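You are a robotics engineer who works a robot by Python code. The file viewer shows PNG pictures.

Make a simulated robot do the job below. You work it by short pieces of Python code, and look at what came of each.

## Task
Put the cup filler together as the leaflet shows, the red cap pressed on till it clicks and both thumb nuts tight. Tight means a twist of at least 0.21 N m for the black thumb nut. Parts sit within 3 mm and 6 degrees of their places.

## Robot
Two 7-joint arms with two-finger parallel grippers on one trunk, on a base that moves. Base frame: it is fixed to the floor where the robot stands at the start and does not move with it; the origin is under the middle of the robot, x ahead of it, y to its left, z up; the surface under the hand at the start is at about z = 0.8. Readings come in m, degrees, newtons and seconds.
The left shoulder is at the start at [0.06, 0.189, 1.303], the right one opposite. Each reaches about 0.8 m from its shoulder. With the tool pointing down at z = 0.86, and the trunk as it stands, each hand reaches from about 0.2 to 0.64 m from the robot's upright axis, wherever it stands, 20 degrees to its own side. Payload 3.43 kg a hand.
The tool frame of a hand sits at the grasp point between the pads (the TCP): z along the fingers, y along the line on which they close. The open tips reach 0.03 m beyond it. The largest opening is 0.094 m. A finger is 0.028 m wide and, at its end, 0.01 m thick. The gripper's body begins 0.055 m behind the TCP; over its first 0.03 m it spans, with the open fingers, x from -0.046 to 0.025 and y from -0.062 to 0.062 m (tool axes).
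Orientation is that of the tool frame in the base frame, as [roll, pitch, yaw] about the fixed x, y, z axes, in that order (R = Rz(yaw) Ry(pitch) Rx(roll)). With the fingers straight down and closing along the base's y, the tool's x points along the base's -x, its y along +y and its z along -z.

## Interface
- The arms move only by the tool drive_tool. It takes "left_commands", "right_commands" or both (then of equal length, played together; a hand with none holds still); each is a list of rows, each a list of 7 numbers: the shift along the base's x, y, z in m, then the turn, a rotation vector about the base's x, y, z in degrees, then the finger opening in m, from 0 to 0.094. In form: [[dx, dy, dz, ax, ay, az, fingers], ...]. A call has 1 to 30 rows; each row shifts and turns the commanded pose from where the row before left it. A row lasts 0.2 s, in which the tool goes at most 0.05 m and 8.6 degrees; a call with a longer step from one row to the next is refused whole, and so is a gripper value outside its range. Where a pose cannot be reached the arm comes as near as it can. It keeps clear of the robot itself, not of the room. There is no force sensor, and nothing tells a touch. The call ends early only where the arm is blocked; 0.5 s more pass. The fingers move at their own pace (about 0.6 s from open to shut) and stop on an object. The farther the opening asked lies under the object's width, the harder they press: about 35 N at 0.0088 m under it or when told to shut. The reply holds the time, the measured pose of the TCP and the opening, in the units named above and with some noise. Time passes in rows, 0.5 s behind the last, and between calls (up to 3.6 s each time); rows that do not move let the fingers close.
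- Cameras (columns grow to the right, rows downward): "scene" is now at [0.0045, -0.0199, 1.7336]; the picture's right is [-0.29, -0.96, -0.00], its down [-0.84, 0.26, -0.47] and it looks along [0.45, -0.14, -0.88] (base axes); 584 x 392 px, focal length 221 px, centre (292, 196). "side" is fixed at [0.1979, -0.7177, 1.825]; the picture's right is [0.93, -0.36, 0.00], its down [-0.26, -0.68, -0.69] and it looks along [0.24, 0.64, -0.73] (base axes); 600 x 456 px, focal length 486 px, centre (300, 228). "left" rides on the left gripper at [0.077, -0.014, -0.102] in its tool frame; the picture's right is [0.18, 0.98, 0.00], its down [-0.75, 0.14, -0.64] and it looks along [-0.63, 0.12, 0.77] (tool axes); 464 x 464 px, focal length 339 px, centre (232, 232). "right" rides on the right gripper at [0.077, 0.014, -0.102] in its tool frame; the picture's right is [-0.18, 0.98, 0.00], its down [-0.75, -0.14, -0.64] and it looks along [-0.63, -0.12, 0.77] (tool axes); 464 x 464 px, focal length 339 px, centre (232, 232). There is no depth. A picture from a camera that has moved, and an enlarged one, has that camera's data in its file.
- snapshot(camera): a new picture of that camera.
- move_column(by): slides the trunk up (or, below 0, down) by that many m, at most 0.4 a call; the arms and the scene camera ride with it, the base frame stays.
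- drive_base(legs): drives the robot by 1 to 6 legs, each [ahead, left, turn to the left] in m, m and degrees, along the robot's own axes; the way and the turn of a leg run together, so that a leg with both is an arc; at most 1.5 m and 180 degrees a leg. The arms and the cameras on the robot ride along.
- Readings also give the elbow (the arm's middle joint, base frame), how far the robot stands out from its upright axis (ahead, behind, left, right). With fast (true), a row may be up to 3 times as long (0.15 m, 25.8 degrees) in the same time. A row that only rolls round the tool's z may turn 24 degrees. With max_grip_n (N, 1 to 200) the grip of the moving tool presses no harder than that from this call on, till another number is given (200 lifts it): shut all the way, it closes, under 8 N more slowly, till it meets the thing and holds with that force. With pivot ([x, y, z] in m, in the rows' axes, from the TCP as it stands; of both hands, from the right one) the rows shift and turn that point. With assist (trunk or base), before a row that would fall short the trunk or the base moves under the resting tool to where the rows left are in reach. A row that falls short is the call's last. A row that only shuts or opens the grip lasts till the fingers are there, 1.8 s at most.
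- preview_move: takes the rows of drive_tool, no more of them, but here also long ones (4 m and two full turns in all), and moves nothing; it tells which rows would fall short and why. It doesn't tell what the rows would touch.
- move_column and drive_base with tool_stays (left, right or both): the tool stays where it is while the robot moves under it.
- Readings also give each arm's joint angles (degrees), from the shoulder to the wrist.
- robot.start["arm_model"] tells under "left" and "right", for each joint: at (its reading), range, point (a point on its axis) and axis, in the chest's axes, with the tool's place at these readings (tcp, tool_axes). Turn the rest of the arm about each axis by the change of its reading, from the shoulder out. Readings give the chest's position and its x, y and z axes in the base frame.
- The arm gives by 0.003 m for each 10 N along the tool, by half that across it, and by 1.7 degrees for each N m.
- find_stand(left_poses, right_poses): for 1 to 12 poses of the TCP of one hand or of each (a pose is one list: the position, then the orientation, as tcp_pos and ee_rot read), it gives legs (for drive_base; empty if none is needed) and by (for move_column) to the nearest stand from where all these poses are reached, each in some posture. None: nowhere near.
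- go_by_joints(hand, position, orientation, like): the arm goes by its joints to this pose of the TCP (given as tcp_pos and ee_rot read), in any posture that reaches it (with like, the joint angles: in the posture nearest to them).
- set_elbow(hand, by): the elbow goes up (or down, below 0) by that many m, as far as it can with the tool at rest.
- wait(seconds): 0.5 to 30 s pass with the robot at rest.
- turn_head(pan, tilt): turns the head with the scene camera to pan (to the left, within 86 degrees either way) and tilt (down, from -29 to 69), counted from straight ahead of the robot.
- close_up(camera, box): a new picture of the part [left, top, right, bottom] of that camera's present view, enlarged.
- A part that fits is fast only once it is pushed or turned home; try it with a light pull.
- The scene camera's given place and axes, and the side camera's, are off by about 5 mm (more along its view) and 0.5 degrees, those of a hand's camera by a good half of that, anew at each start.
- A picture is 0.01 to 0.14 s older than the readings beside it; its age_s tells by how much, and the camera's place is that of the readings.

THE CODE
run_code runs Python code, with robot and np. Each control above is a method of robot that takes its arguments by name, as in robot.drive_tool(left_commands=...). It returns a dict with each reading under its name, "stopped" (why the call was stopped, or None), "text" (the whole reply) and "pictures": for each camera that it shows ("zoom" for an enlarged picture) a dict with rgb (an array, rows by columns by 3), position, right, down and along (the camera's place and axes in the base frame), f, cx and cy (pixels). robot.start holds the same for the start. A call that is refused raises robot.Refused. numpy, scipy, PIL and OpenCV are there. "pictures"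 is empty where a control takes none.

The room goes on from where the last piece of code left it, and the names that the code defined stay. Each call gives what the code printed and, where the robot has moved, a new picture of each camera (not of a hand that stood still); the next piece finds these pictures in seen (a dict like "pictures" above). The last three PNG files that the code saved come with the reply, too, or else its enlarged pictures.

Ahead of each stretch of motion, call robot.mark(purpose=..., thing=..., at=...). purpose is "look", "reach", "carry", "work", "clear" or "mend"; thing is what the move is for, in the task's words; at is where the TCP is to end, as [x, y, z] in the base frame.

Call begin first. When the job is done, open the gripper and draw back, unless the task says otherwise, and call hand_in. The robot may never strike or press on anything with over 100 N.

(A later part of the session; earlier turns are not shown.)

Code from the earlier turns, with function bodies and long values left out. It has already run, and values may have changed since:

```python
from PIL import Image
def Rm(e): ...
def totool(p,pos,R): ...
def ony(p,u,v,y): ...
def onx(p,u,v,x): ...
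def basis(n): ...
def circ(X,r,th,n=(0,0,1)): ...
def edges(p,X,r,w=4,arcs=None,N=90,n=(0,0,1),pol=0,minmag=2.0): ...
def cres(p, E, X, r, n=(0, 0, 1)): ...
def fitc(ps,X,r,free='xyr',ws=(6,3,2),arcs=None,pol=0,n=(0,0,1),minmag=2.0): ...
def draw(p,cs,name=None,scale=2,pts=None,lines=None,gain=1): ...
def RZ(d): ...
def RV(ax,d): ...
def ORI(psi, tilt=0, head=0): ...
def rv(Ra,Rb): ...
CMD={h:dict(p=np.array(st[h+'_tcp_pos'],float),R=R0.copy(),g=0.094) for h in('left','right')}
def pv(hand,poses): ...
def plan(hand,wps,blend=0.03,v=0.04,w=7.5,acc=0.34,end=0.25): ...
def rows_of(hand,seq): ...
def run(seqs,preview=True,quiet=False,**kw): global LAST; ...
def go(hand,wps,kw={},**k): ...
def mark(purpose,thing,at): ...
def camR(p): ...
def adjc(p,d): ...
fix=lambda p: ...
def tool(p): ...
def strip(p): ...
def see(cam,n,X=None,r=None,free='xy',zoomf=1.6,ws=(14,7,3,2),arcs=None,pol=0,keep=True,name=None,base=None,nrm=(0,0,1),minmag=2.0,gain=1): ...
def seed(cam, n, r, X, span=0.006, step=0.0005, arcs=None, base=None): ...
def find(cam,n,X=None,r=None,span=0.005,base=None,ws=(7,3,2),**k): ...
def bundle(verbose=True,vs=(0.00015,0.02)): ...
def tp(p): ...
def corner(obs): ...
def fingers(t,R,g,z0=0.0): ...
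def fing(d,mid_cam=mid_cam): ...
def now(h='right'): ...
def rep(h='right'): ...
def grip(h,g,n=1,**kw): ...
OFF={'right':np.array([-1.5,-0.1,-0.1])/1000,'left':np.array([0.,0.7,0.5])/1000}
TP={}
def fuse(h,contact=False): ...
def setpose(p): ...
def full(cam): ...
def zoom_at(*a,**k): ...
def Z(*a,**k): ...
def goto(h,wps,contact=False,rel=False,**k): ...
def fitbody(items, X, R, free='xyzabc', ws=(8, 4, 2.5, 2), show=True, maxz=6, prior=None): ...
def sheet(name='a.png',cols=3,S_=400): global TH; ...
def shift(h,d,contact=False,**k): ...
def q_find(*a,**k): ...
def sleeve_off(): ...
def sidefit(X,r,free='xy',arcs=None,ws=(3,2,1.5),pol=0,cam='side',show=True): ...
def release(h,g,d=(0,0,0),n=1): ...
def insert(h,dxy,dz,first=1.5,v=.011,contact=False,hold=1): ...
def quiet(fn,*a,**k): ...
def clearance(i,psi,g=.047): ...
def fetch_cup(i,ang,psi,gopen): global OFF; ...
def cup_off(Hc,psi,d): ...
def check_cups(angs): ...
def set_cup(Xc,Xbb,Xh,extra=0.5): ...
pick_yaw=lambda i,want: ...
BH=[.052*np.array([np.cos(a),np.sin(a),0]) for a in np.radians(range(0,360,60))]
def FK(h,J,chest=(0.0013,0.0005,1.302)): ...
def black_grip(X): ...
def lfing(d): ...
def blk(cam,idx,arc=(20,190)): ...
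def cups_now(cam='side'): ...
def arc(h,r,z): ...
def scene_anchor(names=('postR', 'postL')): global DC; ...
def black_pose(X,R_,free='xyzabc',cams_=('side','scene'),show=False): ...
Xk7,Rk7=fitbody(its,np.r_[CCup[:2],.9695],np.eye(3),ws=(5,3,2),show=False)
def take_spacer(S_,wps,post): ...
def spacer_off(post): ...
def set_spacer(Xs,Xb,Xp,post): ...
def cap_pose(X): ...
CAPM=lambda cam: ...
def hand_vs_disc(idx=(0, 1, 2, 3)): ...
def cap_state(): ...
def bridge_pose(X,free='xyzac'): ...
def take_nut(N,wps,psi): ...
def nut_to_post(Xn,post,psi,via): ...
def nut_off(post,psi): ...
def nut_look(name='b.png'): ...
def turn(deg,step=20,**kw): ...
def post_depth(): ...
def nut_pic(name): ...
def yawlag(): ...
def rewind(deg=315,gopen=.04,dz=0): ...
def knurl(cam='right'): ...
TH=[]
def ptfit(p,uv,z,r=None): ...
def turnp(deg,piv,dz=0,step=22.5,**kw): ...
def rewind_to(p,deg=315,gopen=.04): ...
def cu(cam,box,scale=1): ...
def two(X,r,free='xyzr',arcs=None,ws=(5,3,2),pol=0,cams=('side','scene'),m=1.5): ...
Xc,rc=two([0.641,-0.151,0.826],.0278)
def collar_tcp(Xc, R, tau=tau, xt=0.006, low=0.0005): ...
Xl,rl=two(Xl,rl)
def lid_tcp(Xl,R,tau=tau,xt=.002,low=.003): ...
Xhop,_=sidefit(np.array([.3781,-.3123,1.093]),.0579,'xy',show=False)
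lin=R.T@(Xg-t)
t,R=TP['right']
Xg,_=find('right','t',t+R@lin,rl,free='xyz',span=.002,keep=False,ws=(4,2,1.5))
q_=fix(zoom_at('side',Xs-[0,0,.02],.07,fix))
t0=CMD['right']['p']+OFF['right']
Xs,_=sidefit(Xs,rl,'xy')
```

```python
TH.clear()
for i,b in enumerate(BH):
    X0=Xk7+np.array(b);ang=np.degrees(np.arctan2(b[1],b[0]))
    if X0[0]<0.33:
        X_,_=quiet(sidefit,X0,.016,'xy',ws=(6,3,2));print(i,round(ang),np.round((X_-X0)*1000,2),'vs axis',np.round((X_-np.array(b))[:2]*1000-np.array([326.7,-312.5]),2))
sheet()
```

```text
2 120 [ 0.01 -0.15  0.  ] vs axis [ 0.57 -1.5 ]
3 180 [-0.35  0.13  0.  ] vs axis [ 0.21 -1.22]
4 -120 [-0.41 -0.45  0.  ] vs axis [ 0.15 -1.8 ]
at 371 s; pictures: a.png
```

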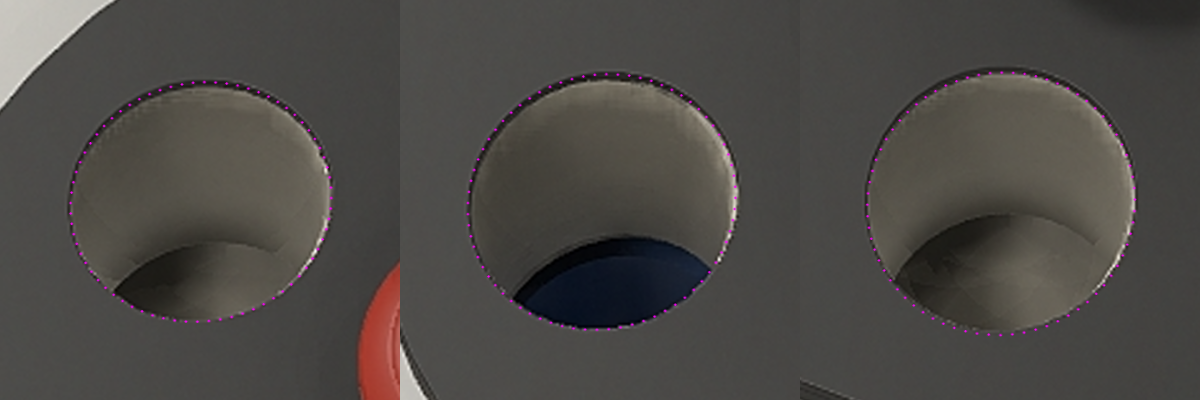

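Request:
hand_in()

```text
Handed in.
```

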